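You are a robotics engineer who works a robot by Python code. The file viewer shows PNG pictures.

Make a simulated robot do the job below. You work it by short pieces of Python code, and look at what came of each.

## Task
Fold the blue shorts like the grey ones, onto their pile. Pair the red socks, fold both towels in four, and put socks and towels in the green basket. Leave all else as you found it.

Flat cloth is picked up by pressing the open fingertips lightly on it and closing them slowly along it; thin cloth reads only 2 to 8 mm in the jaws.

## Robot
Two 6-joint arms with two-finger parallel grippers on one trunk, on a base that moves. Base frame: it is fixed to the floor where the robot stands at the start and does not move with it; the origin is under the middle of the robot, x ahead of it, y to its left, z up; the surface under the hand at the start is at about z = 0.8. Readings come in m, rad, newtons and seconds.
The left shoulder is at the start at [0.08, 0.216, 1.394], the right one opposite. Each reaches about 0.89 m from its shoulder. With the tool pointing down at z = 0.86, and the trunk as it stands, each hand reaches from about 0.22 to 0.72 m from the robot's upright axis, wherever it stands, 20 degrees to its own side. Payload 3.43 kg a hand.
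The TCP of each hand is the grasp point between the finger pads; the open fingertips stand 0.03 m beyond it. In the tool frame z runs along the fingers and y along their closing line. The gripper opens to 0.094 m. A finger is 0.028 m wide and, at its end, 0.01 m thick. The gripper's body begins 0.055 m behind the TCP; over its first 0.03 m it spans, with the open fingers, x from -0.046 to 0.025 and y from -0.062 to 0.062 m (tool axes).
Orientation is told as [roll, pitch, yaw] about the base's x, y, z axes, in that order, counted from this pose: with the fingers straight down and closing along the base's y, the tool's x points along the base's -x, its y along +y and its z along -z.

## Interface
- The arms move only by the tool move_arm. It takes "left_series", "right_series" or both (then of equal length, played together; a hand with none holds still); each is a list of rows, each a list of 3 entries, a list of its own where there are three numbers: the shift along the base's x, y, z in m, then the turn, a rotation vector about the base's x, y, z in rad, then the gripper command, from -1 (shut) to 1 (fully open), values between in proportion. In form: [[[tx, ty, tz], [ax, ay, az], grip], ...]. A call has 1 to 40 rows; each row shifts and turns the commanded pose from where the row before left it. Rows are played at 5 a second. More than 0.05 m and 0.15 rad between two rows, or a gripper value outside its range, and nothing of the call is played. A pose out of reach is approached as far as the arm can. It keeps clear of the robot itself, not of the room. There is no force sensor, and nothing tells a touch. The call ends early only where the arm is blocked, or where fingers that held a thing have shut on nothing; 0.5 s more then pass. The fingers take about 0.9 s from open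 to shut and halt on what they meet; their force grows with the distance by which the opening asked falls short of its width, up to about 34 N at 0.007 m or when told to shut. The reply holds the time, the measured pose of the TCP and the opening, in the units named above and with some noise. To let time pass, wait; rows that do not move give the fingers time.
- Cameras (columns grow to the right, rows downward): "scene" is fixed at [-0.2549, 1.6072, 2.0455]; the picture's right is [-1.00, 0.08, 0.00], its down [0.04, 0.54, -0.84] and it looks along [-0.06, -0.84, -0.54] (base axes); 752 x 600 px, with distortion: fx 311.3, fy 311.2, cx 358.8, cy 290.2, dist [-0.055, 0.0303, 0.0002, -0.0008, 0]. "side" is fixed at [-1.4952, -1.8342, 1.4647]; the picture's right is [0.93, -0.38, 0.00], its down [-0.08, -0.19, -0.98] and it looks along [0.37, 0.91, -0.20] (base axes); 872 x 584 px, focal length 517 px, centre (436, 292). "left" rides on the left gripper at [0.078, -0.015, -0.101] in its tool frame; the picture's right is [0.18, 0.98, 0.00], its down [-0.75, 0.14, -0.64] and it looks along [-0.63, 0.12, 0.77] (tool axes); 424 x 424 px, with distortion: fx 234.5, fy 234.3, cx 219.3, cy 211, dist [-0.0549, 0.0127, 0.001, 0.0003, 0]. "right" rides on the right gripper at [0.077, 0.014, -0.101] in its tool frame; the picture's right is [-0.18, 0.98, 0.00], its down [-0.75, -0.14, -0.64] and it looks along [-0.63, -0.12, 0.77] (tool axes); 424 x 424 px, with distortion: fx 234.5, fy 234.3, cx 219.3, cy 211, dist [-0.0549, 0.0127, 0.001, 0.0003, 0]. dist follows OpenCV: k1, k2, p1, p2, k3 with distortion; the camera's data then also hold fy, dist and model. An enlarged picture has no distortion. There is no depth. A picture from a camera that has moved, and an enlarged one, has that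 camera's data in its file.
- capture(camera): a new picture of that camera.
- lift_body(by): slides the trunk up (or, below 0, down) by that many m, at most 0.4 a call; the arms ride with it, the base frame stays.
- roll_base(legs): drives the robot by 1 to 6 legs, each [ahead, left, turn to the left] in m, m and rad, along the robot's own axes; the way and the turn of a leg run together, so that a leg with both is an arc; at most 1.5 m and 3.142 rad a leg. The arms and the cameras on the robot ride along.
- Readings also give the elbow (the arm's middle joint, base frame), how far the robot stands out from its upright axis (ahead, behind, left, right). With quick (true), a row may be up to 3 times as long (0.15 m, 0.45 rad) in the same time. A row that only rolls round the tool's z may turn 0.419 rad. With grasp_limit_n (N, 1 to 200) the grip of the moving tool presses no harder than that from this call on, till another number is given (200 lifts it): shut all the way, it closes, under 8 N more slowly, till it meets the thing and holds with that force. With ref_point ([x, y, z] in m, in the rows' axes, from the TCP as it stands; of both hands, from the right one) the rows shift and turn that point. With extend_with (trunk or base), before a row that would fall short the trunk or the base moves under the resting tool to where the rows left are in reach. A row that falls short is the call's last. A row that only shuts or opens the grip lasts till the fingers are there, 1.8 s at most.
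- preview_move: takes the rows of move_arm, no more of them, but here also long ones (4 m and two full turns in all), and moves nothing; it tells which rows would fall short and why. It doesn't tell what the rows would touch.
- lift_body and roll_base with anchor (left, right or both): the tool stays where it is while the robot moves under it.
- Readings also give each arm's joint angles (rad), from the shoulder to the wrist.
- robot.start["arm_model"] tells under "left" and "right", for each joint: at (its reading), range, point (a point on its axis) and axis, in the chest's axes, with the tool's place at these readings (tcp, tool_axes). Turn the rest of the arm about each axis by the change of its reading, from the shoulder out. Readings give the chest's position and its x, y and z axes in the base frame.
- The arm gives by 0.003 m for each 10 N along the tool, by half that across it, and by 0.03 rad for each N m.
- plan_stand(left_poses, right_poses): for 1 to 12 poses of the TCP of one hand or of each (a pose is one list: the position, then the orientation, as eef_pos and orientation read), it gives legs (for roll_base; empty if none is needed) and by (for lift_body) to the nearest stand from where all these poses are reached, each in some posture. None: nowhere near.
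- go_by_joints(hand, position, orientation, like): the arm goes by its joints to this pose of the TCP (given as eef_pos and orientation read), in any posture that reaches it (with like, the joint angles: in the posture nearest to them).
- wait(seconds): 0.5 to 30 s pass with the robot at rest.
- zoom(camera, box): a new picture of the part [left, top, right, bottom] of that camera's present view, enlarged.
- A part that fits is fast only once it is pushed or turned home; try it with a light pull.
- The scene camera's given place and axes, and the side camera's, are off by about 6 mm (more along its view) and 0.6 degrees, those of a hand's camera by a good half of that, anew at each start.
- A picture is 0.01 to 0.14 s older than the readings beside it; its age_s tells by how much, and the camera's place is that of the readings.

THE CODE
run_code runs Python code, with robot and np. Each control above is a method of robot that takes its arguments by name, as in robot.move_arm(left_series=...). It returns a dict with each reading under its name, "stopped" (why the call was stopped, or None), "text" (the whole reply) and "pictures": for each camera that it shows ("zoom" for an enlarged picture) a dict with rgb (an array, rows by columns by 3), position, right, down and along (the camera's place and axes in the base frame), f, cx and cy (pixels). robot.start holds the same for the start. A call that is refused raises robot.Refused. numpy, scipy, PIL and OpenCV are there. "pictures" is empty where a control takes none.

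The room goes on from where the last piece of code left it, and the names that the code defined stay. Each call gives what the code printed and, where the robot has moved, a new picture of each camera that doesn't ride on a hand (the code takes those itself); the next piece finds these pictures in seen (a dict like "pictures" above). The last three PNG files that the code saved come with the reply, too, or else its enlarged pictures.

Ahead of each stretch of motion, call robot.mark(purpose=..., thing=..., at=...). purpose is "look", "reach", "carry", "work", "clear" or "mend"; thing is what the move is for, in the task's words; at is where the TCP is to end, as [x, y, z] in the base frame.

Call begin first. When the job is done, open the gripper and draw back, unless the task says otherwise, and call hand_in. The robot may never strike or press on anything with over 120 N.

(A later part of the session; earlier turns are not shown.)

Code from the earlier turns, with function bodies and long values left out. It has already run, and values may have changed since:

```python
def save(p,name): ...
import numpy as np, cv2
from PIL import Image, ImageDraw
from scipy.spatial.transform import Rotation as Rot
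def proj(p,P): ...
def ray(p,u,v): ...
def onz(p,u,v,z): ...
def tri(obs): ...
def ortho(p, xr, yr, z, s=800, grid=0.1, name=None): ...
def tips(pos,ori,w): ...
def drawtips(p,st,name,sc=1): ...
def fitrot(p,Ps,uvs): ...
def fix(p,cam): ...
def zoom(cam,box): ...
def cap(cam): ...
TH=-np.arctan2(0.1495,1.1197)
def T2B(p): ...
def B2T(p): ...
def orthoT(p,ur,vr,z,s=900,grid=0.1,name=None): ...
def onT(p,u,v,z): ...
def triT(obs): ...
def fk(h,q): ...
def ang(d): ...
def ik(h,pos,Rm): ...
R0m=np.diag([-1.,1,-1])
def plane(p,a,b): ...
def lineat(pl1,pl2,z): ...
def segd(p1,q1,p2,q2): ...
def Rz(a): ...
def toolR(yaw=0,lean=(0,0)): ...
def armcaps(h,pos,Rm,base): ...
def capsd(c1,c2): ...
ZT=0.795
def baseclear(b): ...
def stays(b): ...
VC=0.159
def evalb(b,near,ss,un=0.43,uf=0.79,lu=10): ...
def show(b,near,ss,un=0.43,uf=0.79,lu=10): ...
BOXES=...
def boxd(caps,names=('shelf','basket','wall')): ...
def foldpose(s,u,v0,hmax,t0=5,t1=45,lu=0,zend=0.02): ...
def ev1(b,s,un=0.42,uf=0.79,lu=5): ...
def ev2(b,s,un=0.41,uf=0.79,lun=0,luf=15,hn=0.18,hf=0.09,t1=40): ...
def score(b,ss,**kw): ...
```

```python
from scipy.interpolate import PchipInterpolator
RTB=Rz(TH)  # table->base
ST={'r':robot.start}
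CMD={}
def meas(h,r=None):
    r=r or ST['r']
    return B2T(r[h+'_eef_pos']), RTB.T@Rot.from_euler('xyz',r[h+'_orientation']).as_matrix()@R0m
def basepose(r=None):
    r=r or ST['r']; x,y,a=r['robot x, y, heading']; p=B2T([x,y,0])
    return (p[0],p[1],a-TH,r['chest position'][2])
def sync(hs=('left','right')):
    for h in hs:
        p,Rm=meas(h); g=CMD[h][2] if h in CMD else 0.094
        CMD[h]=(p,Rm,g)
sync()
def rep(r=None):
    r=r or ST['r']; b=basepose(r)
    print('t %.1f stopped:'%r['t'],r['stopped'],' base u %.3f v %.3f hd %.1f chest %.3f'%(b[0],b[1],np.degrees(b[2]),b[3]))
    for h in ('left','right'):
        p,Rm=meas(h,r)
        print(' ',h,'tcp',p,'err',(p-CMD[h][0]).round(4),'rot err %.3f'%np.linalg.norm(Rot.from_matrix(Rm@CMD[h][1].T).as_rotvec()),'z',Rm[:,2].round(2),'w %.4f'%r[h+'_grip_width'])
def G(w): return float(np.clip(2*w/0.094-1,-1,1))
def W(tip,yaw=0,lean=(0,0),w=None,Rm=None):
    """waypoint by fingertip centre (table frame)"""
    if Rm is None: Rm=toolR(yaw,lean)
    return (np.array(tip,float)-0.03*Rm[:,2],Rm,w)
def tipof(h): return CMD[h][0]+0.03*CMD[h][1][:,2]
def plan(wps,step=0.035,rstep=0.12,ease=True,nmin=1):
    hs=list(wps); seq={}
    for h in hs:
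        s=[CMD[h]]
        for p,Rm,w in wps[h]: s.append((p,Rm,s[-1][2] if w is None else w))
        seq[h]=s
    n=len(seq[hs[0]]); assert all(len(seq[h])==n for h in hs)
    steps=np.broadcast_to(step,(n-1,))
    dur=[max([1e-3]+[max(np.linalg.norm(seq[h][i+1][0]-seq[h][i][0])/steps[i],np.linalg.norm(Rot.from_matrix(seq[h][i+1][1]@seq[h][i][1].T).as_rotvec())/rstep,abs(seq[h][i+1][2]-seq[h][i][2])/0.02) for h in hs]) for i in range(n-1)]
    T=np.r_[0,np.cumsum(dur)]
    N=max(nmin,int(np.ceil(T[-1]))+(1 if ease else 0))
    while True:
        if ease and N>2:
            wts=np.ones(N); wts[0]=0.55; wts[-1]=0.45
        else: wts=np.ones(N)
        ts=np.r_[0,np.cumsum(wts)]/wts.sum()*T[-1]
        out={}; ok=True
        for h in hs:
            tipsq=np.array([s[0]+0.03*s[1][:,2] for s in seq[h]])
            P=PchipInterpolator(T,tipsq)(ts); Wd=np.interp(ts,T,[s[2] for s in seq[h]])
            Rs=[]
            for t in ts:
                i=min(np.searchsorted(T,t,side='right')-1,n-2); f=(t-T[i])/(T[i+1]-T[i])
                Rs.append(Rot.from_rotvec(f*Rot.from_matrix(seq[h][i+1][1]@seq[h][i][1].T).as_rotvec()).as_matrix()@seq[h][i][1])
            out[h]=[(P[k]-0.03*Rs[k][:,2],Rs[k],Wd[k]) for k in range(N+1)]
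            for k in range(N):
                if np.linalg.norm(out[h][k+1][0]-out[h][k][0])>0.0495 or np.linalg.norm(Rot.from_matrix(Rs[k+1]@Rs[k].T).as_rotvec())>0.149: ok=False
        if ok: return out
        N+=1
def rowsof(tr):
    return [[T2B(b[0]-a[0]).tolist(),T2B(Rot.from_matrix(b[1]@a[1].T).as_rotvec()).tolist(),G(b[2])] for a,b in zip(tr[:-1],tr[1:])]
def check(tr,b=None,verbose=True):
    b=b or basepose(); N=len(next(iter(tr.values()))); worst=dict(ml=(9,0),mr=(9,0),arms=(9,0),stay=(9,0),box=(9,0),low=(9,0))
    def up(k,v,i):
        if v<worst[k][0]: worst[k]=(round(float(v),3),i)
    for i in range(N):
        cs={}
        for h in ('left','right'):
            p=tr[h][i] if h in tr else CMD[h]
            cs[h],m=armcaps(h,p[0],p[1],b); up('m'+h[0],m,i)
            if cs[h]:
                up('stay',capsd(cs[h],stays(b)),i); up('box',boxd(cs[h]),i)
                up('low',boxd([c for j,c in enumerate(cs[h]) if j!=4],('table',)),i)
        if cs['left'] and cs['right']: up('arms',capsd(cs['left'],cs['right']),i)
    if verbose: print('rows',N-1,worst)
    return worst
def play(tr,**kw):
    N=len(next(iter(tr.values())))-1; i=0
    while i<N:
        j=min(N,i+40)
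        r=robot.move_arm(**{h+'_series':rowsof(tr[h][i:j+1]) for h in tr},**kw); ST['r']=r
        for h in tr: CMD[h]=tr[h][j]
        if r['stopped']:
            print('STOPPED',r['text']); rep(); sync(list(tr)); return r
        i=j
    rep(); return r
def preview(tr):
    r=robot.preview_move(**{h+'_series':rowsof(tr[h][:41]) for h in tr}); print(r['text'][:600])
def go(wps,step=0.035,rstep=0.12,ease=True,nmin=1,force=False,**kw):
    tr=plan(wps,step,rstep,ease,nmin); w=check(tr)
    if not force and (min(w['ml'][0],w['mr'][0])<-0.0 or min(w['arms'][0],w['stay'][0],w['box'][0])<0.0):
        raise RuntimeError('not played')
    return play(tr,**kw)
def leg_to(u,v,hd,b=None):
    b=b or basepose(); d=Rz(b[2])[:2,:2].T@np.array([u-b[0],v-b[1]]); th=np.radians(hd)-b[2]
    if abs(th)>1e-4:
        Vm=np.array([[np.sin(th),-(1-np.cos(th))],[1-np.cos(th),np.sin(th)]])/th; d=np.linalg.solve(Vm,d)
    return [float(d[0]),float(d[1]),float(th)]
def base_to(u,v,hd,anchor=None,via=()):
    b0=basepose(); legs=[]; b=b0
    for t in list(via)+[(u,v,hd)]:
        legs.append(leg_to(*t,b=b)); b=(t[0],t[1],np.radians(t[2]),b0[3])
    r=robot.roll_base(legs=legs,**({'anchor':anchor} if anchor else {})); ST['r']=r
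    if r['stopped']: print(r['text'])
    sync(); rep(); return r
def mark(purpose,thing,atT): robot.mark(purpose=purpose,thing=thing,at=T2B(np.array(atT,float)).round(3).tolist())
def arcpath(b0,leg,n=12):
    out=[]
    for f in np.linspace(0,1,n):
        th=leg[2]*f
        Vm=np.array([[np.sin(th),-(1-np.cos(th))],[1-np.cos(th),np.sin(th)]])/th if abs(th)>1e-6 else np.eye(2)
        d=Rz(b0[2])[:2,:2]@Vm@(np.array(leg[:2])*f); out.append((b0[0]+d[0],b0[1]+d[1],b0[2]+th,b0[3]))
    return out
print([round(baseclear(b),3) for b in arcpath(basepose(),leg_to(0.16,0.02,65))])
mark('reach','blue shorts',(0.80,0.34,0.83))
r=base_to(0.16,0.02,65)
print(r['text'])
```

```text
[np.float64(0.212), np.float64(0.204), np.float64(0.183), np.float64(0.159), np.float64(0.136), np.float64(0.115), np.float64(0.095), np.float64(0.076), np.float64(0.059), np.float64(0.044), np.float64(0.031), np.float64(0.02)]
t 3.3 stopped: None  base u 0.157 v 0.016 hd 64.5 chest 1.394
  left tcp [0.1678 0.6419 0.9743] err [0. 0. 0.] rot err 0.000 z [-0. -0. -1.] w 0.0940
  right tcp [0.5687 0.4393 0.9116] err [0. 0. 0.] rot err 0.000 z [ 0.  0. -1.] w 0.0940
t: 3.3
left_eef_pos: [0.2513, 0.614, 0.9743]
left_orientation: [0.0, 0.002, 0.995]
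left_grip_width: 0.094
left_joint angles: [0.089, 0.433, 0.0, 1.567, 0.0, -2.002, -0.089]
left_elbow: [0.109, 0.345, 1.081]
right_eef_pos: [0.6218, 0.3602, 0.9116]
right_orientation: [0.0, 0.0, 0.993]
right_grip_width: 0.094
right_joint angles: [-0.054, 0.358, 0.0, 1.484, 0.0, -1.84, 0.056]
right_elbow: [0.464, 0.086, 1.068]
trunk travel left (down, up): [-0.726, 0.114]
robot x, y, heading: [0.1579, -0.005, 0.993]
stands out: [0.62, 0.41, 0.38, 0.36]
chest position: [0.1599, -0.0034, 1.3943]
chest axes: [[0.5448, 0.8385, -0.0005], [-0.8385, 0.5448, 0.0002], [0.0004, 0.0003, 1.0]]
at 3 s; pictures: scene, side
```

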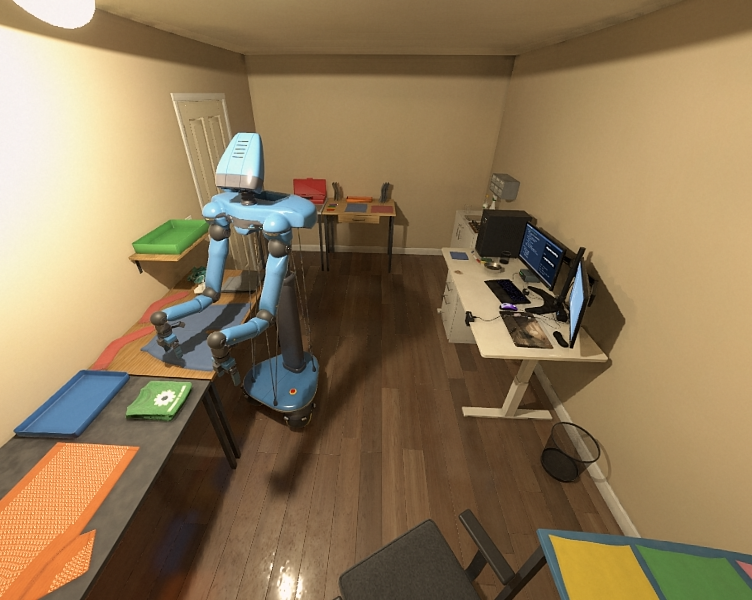

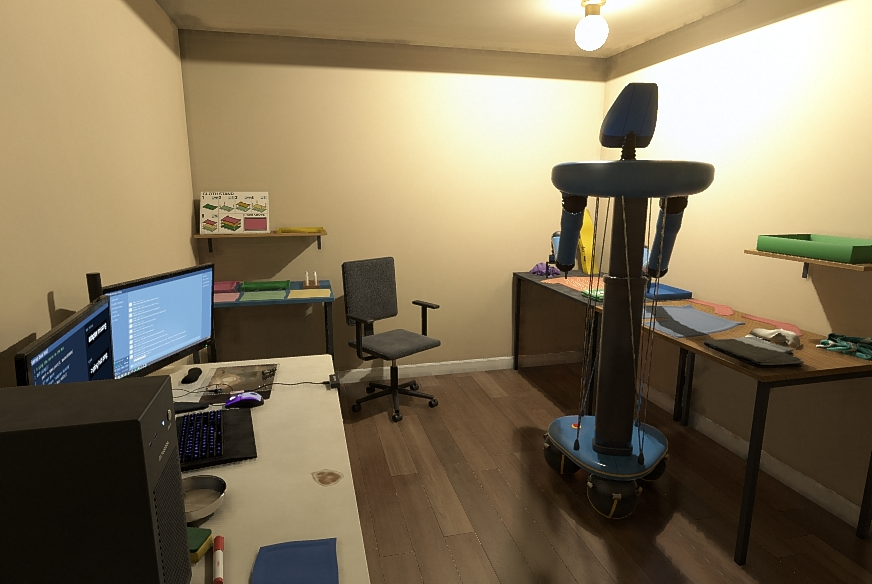

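```python
Sp=zoom('scene',[185,258,265,306]); save(Sp,'a.png')
mark('reach','blue shorts',(0.805,0.335,0.83))
go({'left':[W((0.405,0.452,0.86),0,(0,-4),0.05)],'right':[W((0.805,0.338,0.86),0,(4,-4),0.05)]},step=0.045,rstep=0.14)
L1p=cap('left'); R1p=cap('right')
a,_=orthoT(L1p,(0.3,0.6),(0.3,0.6),0.8,s=2000,grid=0.02)
b,_=orthoT(R1p,(0.68,0.98),(0.2,0.5),0.8,s=2000,grid=0.02)
Image.fromarray(np.hstack([a,b])).save('b.png')
Image.fromarray(np.hstack([cv2.resize(p['rgb'],(636,636)) for p in (L1p,R1p)])).save('c.png')
```

```text
rows 10 {'ml': (0.009, 0), 'mr': (0.171, 0), 'arms': (0.234, 10), 'stay': (0.084, 10), 'box': (0.213, 10), 'low': (0.132, 10)}
t 6.0 stopped: None  base u 0.157 v 0.016 hd 64.5 chest 1.394
  left tcp [0.4053 0.4534 0.8901] err [ 0.0003 -0.0007  0.0002] rot err 0.001 z [-0.   -0.07 -1.  ] w 0.0488
  right tcp [0.803  0.3401 0.8899] err [ 0. -0.  0.] rot err 0.002 z [ 0.07 -0.07 -1.  ] w 0.0492
at 6 s; pictures: scene, side, a.png, b.png, c.png
```

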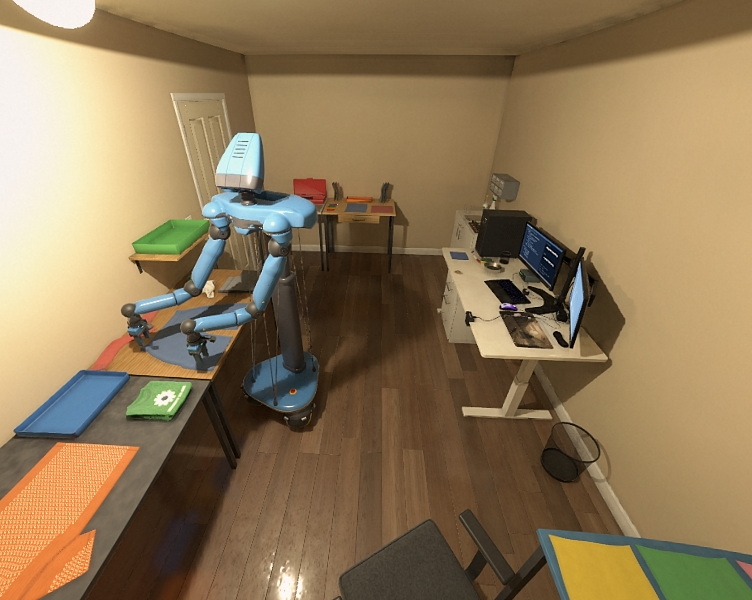

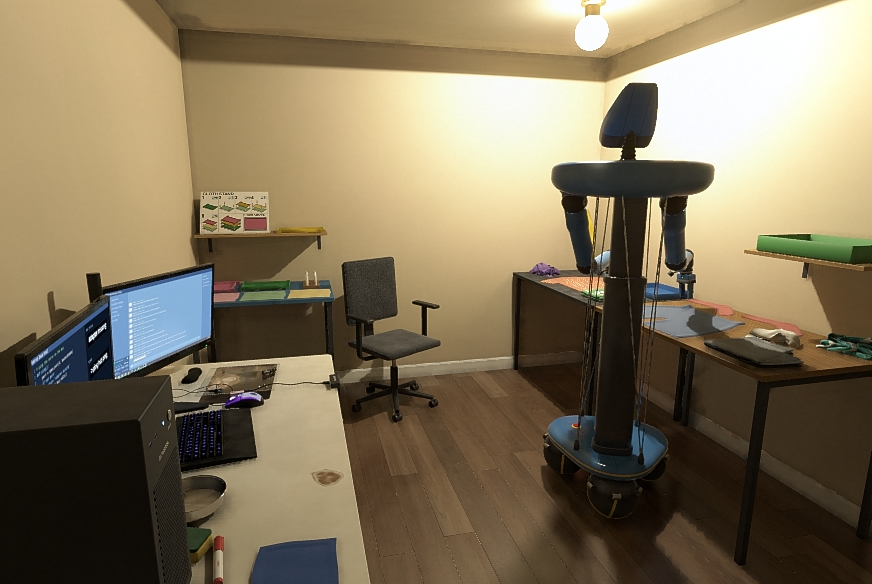

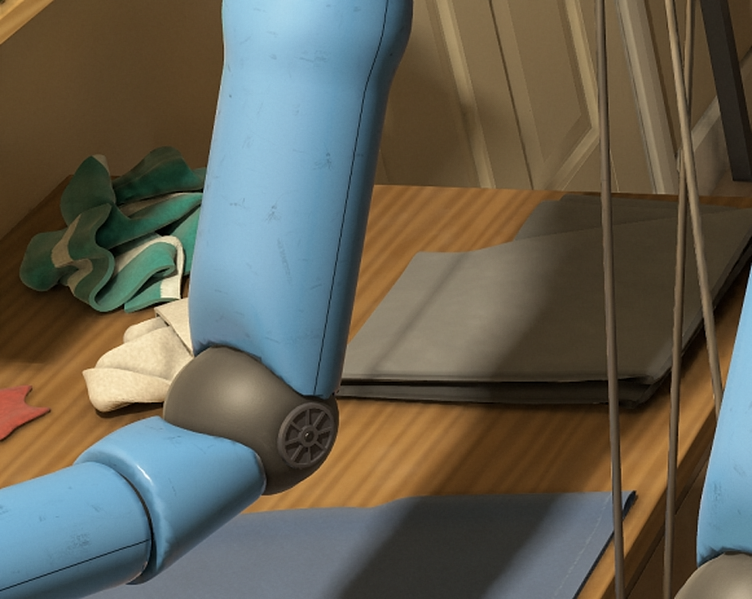

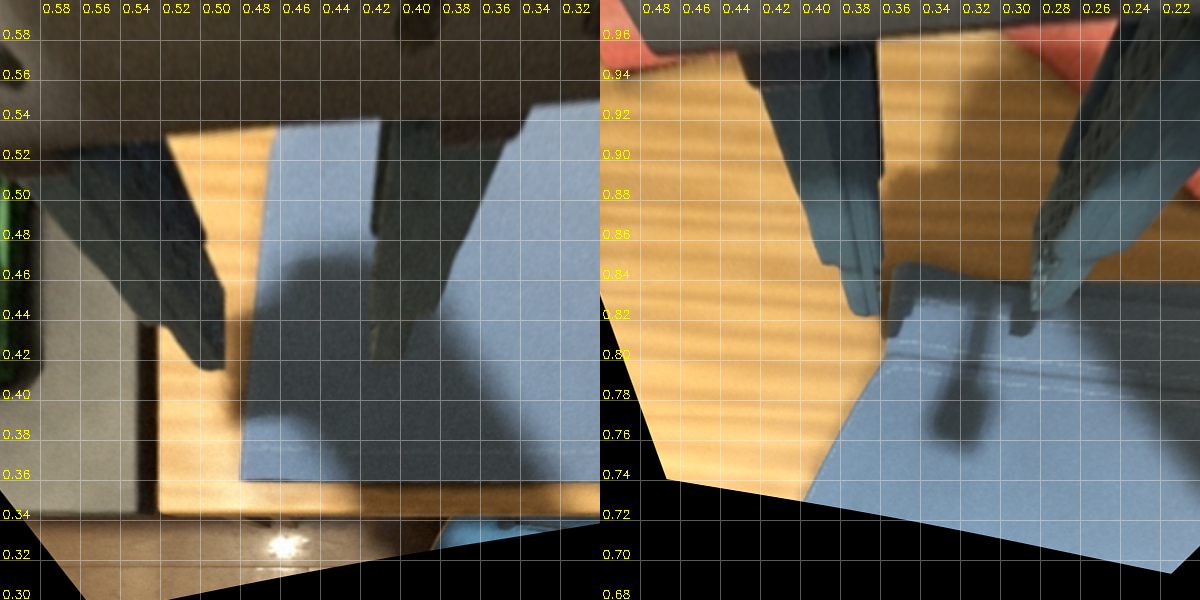

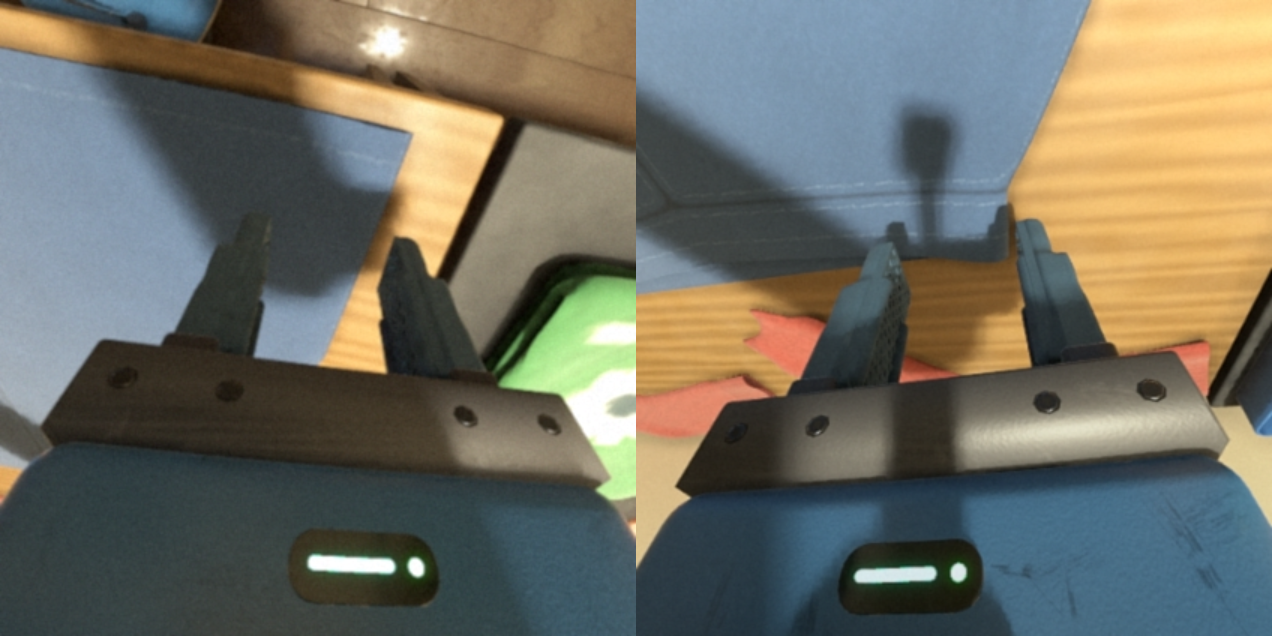

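```python
go({'left':[W((0.405,0.461,0.815),0,(0,-4)),W((0.405,0.461,0.795),0,(0,-4))],'right':[W((0.81,0.343,0.815),0,(0,-4)),W((0.81,0.343,0.795),0,(0,-4))]},step=[0.025,0.01])
def hands(name='c.png',sc=636):
    global Lp,Rp
    Lp=cap('left'); Rp=cap('right')
    Image.fromarray(np.hstack([cv2.resize(p['rgb'],(sc,sc),interpolation=cv2.INTER_CUBIC) for p in (Lp,Rp)])).save(name)
def look(cam,cT,half=0.2,name=None):
    base={'scene':SC0,'side':SD0}[cam]
    c=proj(base,T2B(np.array(cT,float))); d=np.linalg.norm(T2B(np.array(cT,float))-base['position'])
    H,Wd=base['rgb'].shape[:2]; hw=base['f']*half/d; hh=hw*H/Wd
    p=zoom(cam,[max(0,c[0]-hw),max(0,c[1]-hh),min(Wd,c[0]+hw),min(H,c[1]+hh)])
    if name: save(p,name)
    return p
SC0=fix(robot.start['pictures']['scene'],'scene'); SD0=fix(robot.start['pictures']['side'],'side')
hands(); look('scene',(0.6,0.4,0.83),0.42,'a.png')
```

```text
rows 5 {'ml': (0.228, 0), 'mr': (0.132, 5), 'arms': (0.234, 0), 'stay': (0.084, 5), 'box': (0.2, 5), 'low': (0.067, 5)}
t 7.3 stopped: None  base u 0.157 v 0.016 hd 64.5 chest 1.395
  left tcp [0.405  0.4626 0.8313] err [ 0.     -0.0005  0.0064] rot err 0.012 z [ 0.   -0.06 -1.  ] w 0.0488
  right tcp [0.8095 0.3447 0.8316] err [-0.0005 -0.0004  0.0067] rot err 0.009 z [ 0.   -0.06 -1.  ] w 0.0488
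at 7 s; pictures: scene, side, c.png, a.png
```

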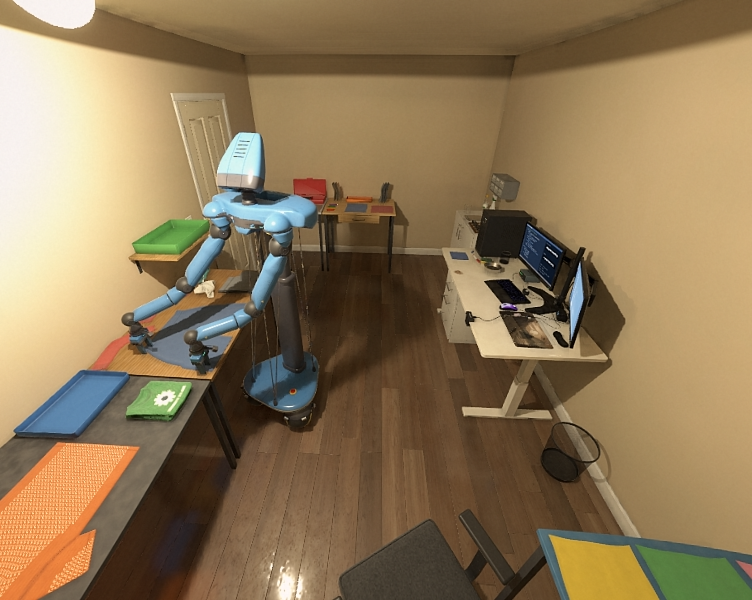

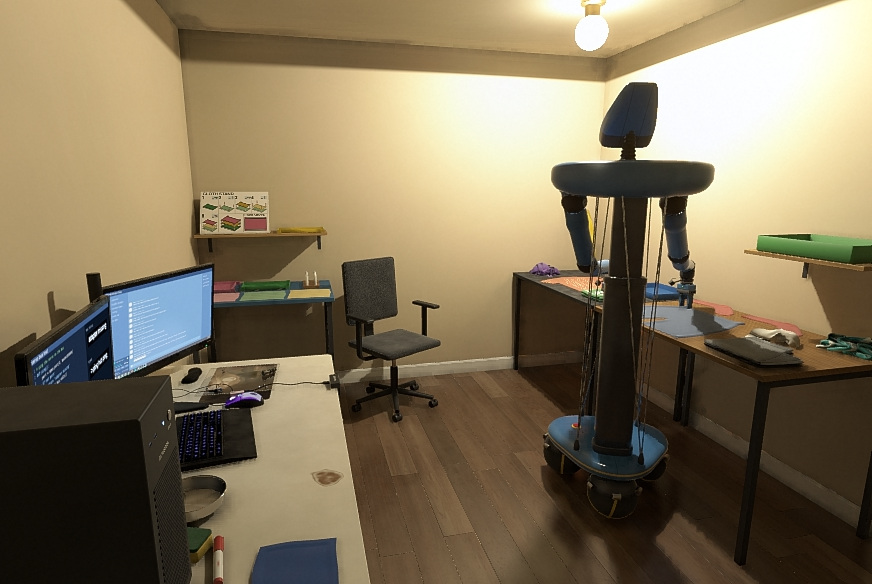

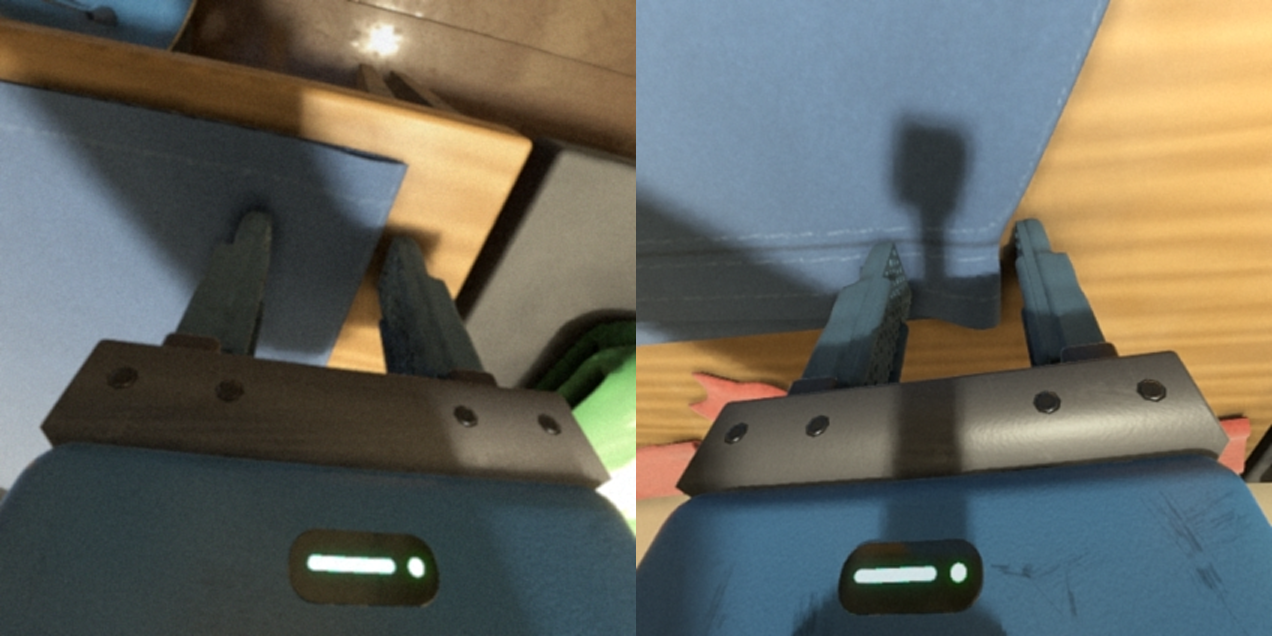

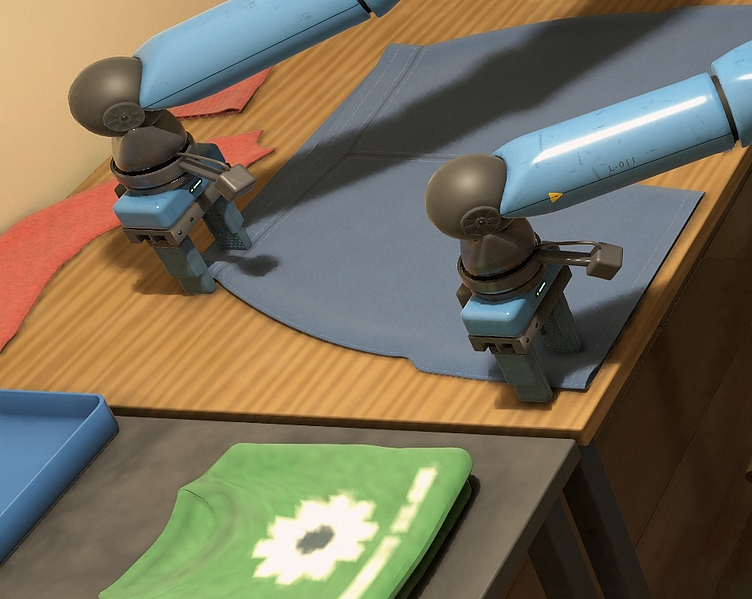

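```python
ZT=0.80; BOXES['table']=((0.345,1.06),(-0.61,2.0),(0.73,ZT))
go({'left':[W((0.405,0.461,0.798),0,(0,-4),0.045),W((0.405,0.459,0.798),0,(0,-4),0.0),W((0.405,0.459,0.798),0,(0,-4),0.0)],
    'right':[W((0.81,0.343,0.798),0,(0,-4),0.045),W((0.81,0.341,0.798),0,(0,-4),0.0),W((0.81,0.341,0.798),0,(0,-4),0.0)]},nmin=8,ease=False)
hands(); look('scene',(0.6,0.4,0.83),0.42,'a.png')
```

```text
rows 8 {'ml': (0.437, 8), 'mr': (0.13, 0), 'arms': (0.258, 8), 'stay': (0.084, 8), 'box': (0.2, 8), 'low': (0.062, 0)}
STOPPED t: 11.4
left_eef_pos: [0.4635, 0.4047, 0.8316]
left_orientation: [-0.066, -0.005, -0.134]
left_grip_width: 0.0172
left_joint angles: [-0.501, 0.433, 0.0, 1.114, 0.058, -1.583, -0.628]
left_elbow: [0.186, 0.269, 1.081]
right_eef_pos: [0.8492, 0.2335, 0.8322]
right_orientation: [-0.068, 0.0, -0.133]
right_grip_width: 0.0168
right_joint angles: [0.421, 0.656, 0.0, 0.733, -0.052, -1.436, 0.714]
right_elbow: [0.594, 0.082, 1.13]
left joints allow a turn about the tool's z of: [2.269, -3.491]
right joints allow a turn about the tool's z of: [2.269, -3.665]
trunk travel left (down, up): [-0.726, 0.114]
robot x, y, heading: [0.1579, -0.005, 0.993]
stands out: [0.64, 0.41, 0.38, 0.5]
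chest position: [0.159, -0.0039, 1.3942]
chest axes: [[0.545, 0.8384, 0.0002], [-0.8384, 0.545, -0.0002], [-0.0002, -0.0001, 1.0]]
stopped in row 5 (left hand): the held thing left the tool; the commanded pose is now the measured one
t 11.4 stopped: stopped in row 5 (left hand): the held thing left the tool; the commanded pose is now the measured one  base u 0.157 v 0.016 hd 64.5 chest 1.394
  left tcp [0.4059 0.4625 0.8316] err [0.0009 0.0014 0.0037] rot err 0.006 z [ 0.   -0.07 -1.  ] w 0.0172
  right tcp [0.8108 0.3438 0.8322] err [0.0008 0.0007 0.0043] rot err 0.002 z [-0.   -0.07 -1.  ] w 0.0168
at 11 s; pictures: scene, side, c.png, a.png
```

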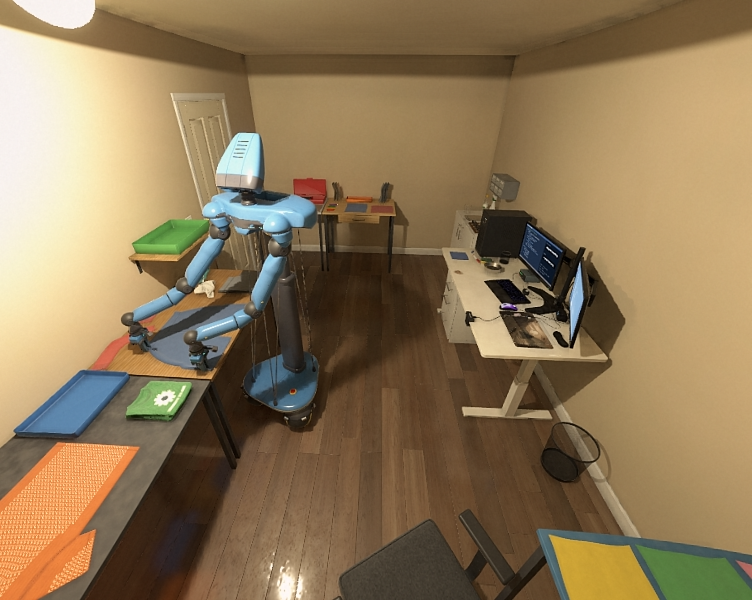

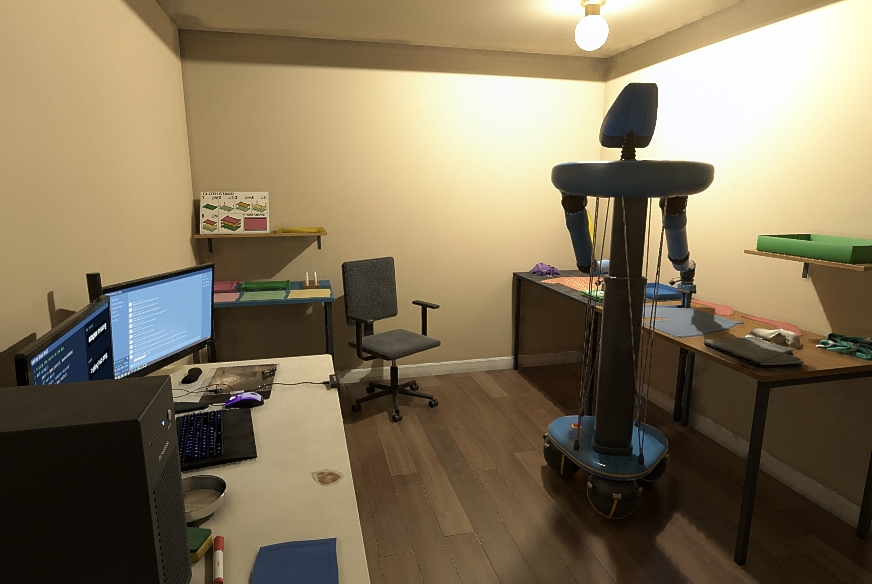

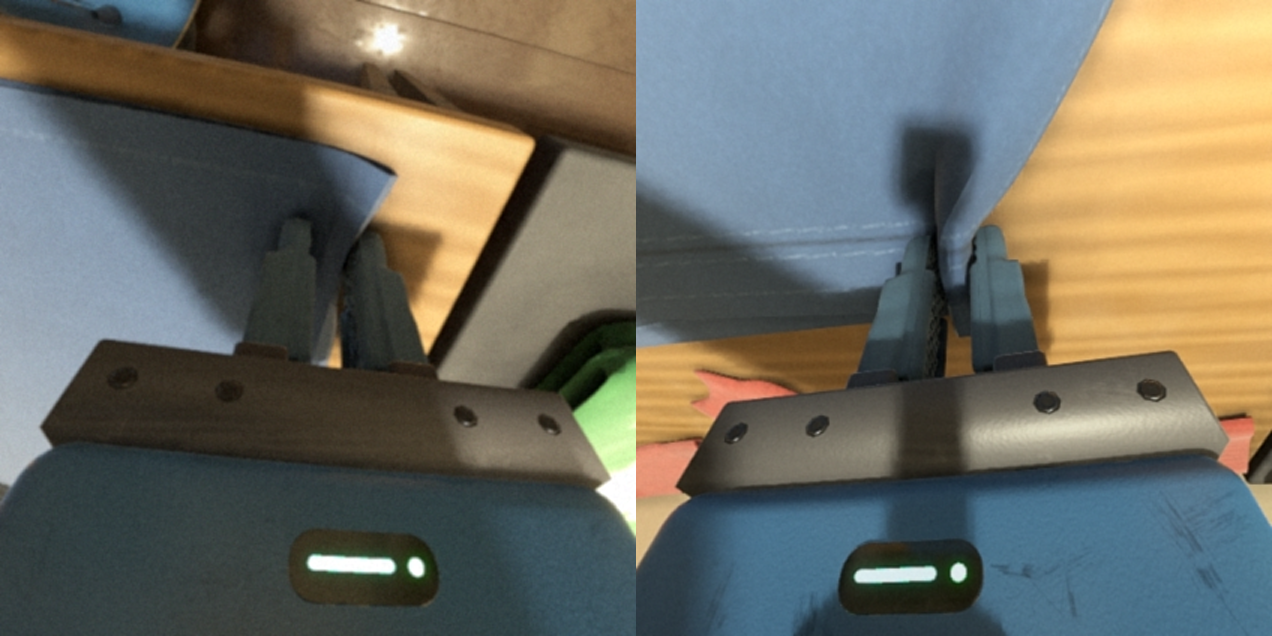

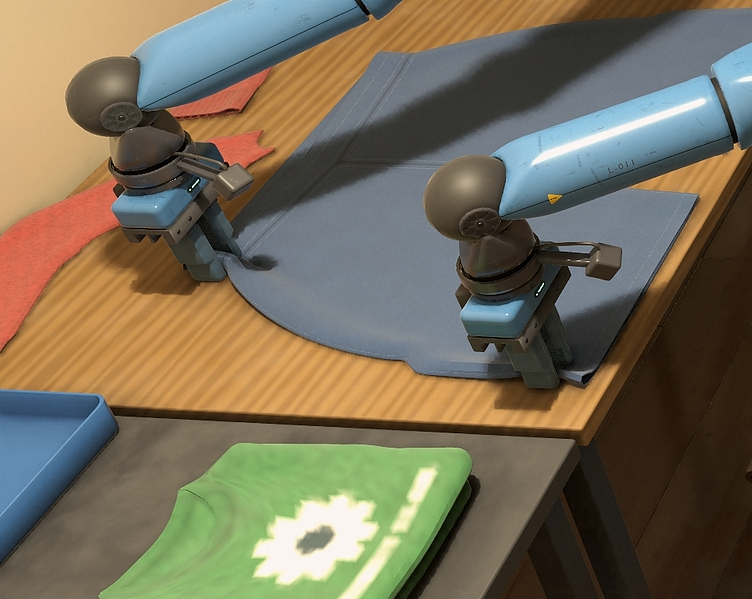

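```python
def grip(ws,n=1,**kw):
    tr={h:[CMD[h]]+[(CMD[h][0],CMD[h][1],w)]*n for h,w in ws.items()}
    return play(tr,**kw)
grip({'left':0.0,'right':0.0})
hands(); 
Sx=zoom('scene',[110,285,260,390]); orthoT(Sx,(0.3,0.95),(-0.25,0.55),0.804,s=1200,grid=0.05,name='a.png')
```

```text
t 16.5 stopped: None  base u 0.157 v 0.016 hd 64.5 chest 1.394
  left tcp [0.4064 0.463  0.8327] err [0.0005 0.0005 0.0011] rot err 0.002 z [ 0.01 -0.07 -1.  ] w 0.0080
  right tcp [0.8107 0.344  0.8326] err [-0.0001  0.0002  0.0004] rot err 0.002 z [-0.   -0.07 -1.  ] w 0.0084
at 17 s; pictures: scene, side, c.png, a.png
```

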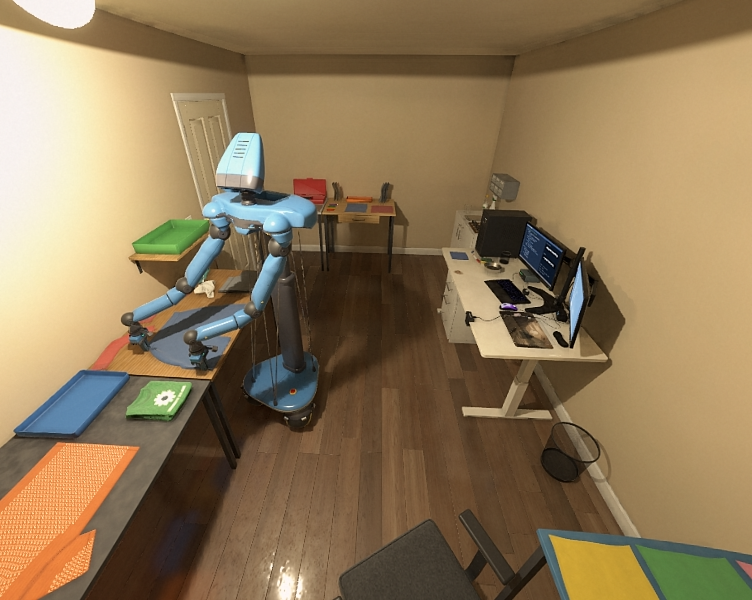

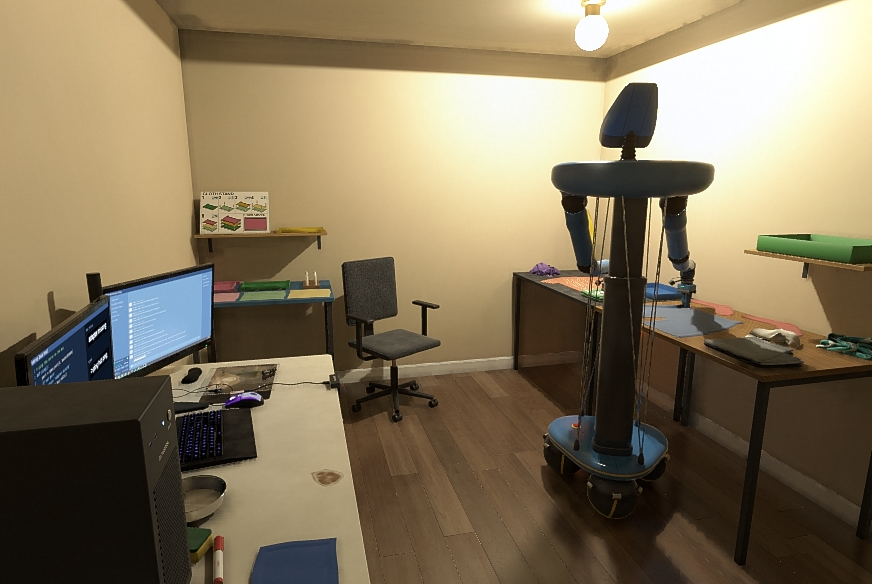

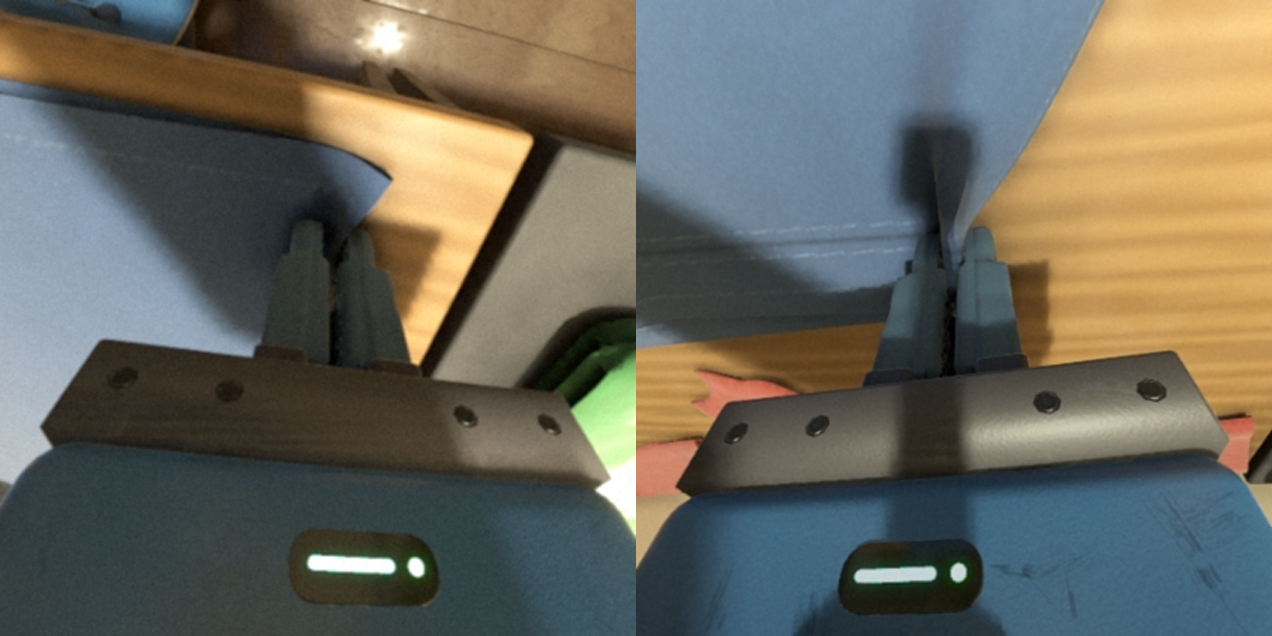

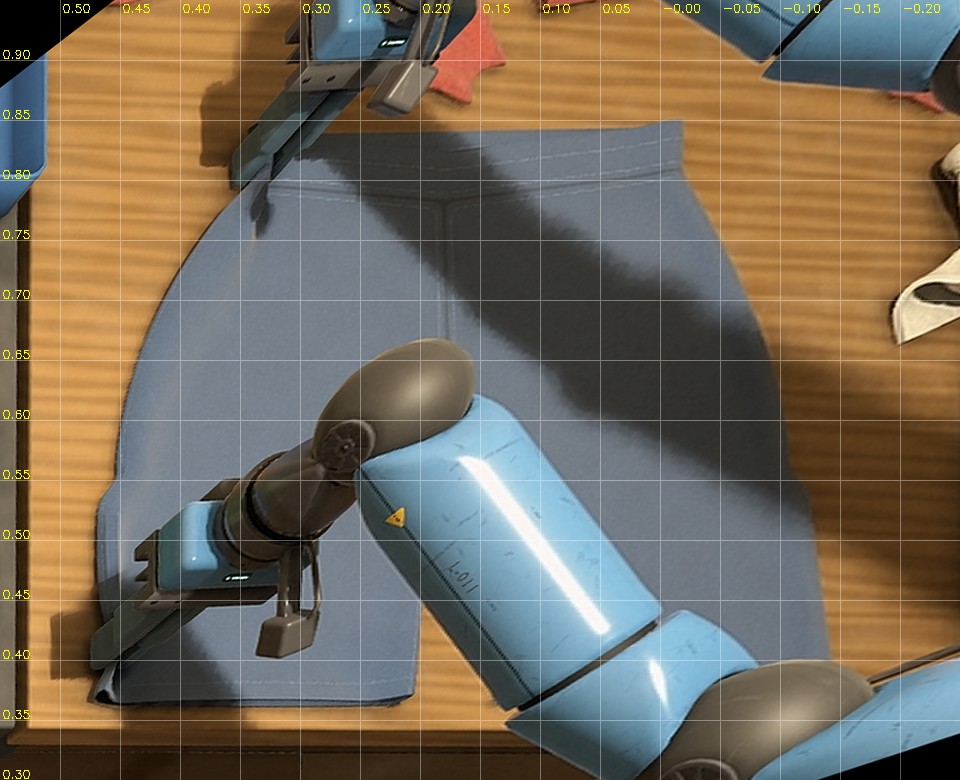

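```python
def fl(s):  # left: hem
    a=np.pi*s; return W((0.406+0.004*s,0.172+np.interp(s,[0,0.5,1],[0.289,0.275,0.28])*np.cos(a),0.8025+0.205*np.sin(a)+0.02*s),0,(np.interp(s,[0,0.4,0.7,1],[0,18,18,8]),np.interp(s,[0,0.5,1],[-4,15,38])))
def fr(s):
    a=np.pi*s; return W((0.8107-0.004*np.sin(a),0.182+np.interp(s,[0,0.5,1],[0.16,0.15,0.152])*np.cos(a),0.8025+0.12*np.sin(a)+0.02*s),0,(np.interp(s,[0,0.4,0.7,1],[0,16,18,10]),np.interp(s,[0,0.5,1],[-4,15,38])))
def evs(b,s):
    l=fl(s); r_=fr(s); c1,m1=armcaps('left',l[0],l[1],b); c2,m2=armcaps('right',r_[0],r_[1],b)
    if c1 is None or c2 is None: return np.array([m1,m2,-1,-1,-1])
    return np.round([m1,m2,capsd(c1,c2),capsd(c1,stays(b)),boxd(c2)],3)
bA=basepose()
for s in (0,0.1,0.2,0.3,0.4,0.45,0.5): print('A',s,evs(bA,s))
for vb in (-0.15,-0.25,-0.3,-0.35,-0.38):
    b=(0.157,vb,bA[2],1.394); print(vb,round(baseclear(b),3))
    for s in (0.42,0.5,0.6,0.7,0.8,0.9,1): print('   ',s,evs(b,s))
```

```text
A 0 [0.423 0.166 0.257 0.156 0.199]
A 0.1 [0.265 0.436 0.229 0.134 0.208]
A 0.2 [0.148 0.358 0.183 0.113 0.217]
A 0.3 [0.072 0.324 0.137 0.096 0.209]
A 0.4 [0.04  0.334 0.078 0.079 0.178]
A 0.45 [-0.001  0.328  0.042  0.057  0.156]
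A 0.5 [-0.031  0.33   0.004  0.031  0.133]
-0.15 0.022
    0.42 [0.103 0.449 0.16  0.11  0.129]
    0.5 [0.065 0.436 0.115 0.091 0.103]
    0.6 [0.062 0.472 0.051 0.062 0.065]
    0.7 [ 0.086  0.546 -0.01   0.01   0.028]
    0.8 [ 0.086  0.581 -0.043 -0.035  0.02 ]
    0.9 [ 0.136  0.624 -0.037 -0.051  0.057]
    1 [ 0.133  0.677  0.006 -0.042  0.097]
-0.25 0.022
    0.42 [0.171 0.52  0.194 0.151 0.103]
    0.5 [0.127 0.549 0.159 0.117 0.083]
    0.6 [0.137 0.561 0.107 0.093 0.051]
    0.7 [0.186 0.629 0.054 0.063 0.023]
    0.8 [0.192 0.683 0.007 0.017 0.02 ]
    0.9 [ 0.23   0.753 -0.015 -0.017  0.057]
    1 [ 0.312  0.832 -0.004 -0.033  0.096]
-0.3 0.022
    0.42 [0.217 0.226 0.209 0.176 0.091]
    0.5 [0.164 0.532 0.177 0.137 0.072]
    0.6 [0.173 0.623 0.128 0.101 0.044]
    0.7 [0.235 0.679 0.081 0.084 0.02 ]
    0.8 [0.253 0.736 0.037 0.043 0.02 ]
    0.9 [0.293 0.815 0.007 0.008 0.057]
    1 [ 0.372  0.778  0.011 -0.011  0.094]
-0.35 0.022
    0.42 [ 0.2751 -1.     -1.     -1.     -1.    ]
    0.5 [0.208 0.238 0.193 0.162 0.063]
    0.6 [0.21  0.588 0.149 0.115 0.038]
    0.7 [0.279 0.741 0.105 0.099 0.016]
    0.8 [0.314 0.796 0.066 0.067 0.02 ]
    0.9 [0.363 0.817 0.034 0.033 0.056]
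    1 [0.443 0.622 0.035 0.013 0.091]
-0.38 0.022
    0.42 [ 0.3168 -1.     -1.     -1.     -1.    ]
    0.5 [0.239 0.055 0.206 0.177 0.059]
    0.6 [0.234 0.417 0.161 0.125 0.034]
    0.7 [0.304 0.674 0.119 0.102 0.014]
    0.8 [0.349 0.756 0.082 0.08  0.02 ]
    0.9 [0.406 0.697 0.05  0.048 0.055]
    1 [0.489 0.516 0.052 0.027 0.088]
at 17 s; pictures: none, as the robot has not moved
```

```python
mark('work','blue shorts',(0.41,-0.125,0.85))
ss=[0.07,0.14,0.21,0.28,0.35,0.42]
go({'left':[fl(s) for s in ss],'right':[fr(s) for s in ss]},step=0.03)
hands(); look('scene',(0.6,0.2,0.9),0.5,'a.png');
```

```text
rows 12 {'ml': (0.023, 12), 'mr': (0.167, 0), 'arms': (0.063, 12), 'stay': (0.071, 12), 'box': (0.17, 12), 'low': (0.069, 0)}
STOPPED t: 17.7
left_eef_pos: [0.4543, 0.3649, 0.9303]
left_orientation: [0.038, -0.127, -0.133]
left_grip_width: 0.0
left_joint angles: [-0.576, 0.274, 0.0, 1.658, 0.035, -1.805, -0.538]
left_elbow: [0.144, 0.235, 1.056]
right_eef_pos: [0.8397, 0.2094, 0.8908]
right_orientation: [0.032, -0.108, -0.133]
right_grip_width: 0.0084
right_joint angles: [0.452, 0.435, 0.0, 1.292, -0.044, -1.623, 0.668]
right_elbow: [0.543, 0.042, 1.081]
left joints allow a turn about the tool's z of: [2.443, -3.491]
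right joints allow a turn about the tool's z of: [2.269, -3.665]
trunk travel left (down, up): [-0.726, 0.114]
robot x, y, heading: [0.1579, -0.005, 0.993]
stands out: [0.6, 0.41, 0.38, 0.5]
chest position: [0.159, -0.0048, 1.3943]
chest axes: [[0.545, 0.8384, 0.0008], [-0.8384, 0.545, 0.0002], [-0.0003, -0.0008, 1.0]]
stopped in row 5 (left hand): the held thing left the tool; the commanded pose is now the measured one
t 17.7 stopped: stopped in row 5 (left hand): the held thing left the tool; the commanded pose is now the measured one  base u 0.157 v 0.016 hd 64.5 chest 1.394
  left tcp [0.402  0.4218 0.9303] err [ 0.0035  0.187  -0.1071] rot err 0.253 z [ 0.13  0.04 -0.99] w 0.0000
  right tcp [0.8046 0.3187 0.8908] err [ 0.0061  0.1051 -0.0645] rot err 0.248 z [ 0.11  0.03 -0.99] w 0.0084
at 18 s; pictures: scene, side, c.png, a.png
```

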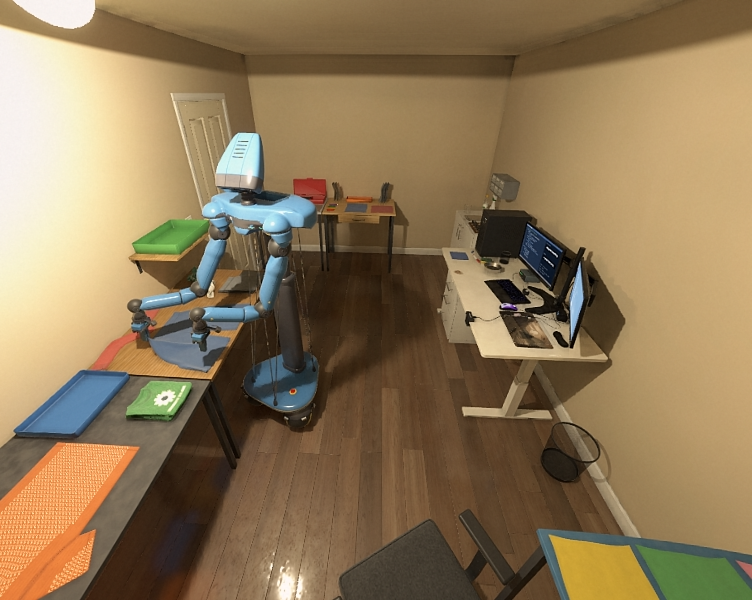

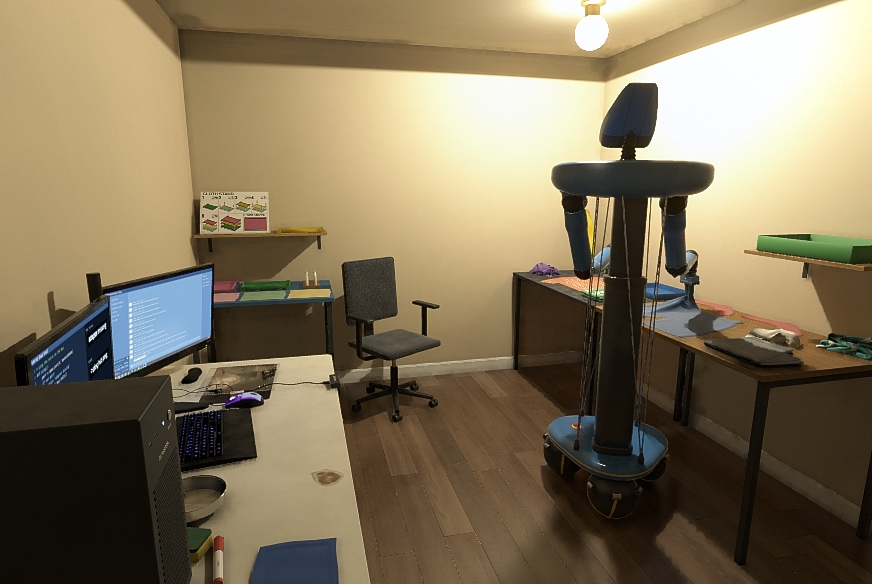

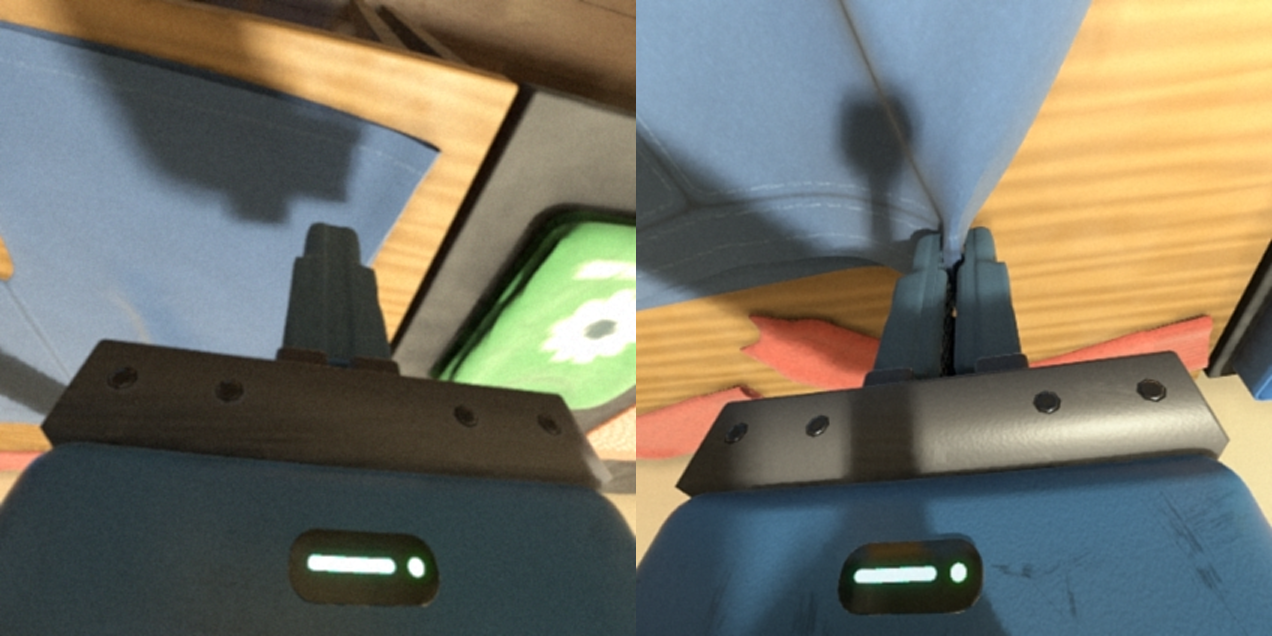

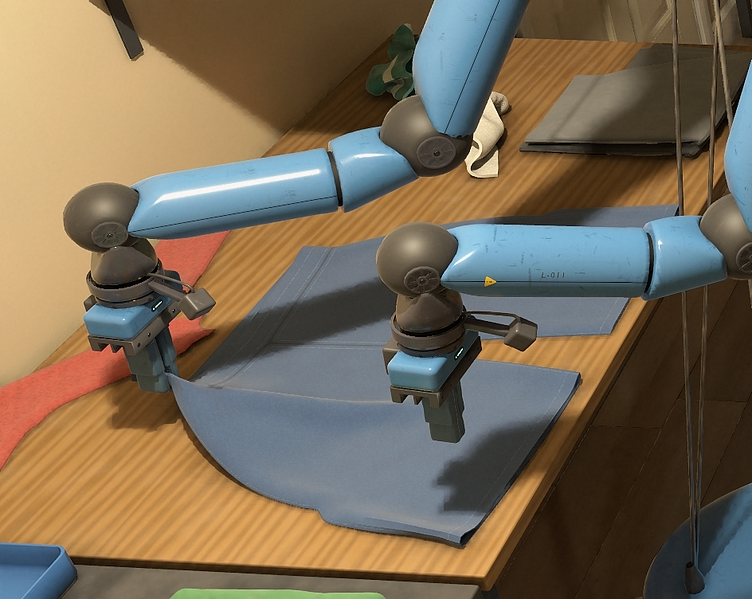

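```python
HOFF=0.0022
def cap(cam):
    p=fix(robot.capture(camera=cam)['pictures'][cam],cam)
    if cam in ('left','right'):
        p['position']=p['position']+HOFF*p['right']; p['cx']=p['cx']-1.0
    return p
Lp=cap('left')
orthoT(Lp,(0.3,0.65),(0.1,0.6),0.804,s=2000,grid=0.02,name='a.png')
Sx=zoom('scene',[110,285,260,390]); orthoT(Sx,(0.3,0.95),(-0.25,0.55),0.804,s=1200,grid=0.05,name='b.png');
```

```text
at 18 s; pictures: a.png, b.png
```

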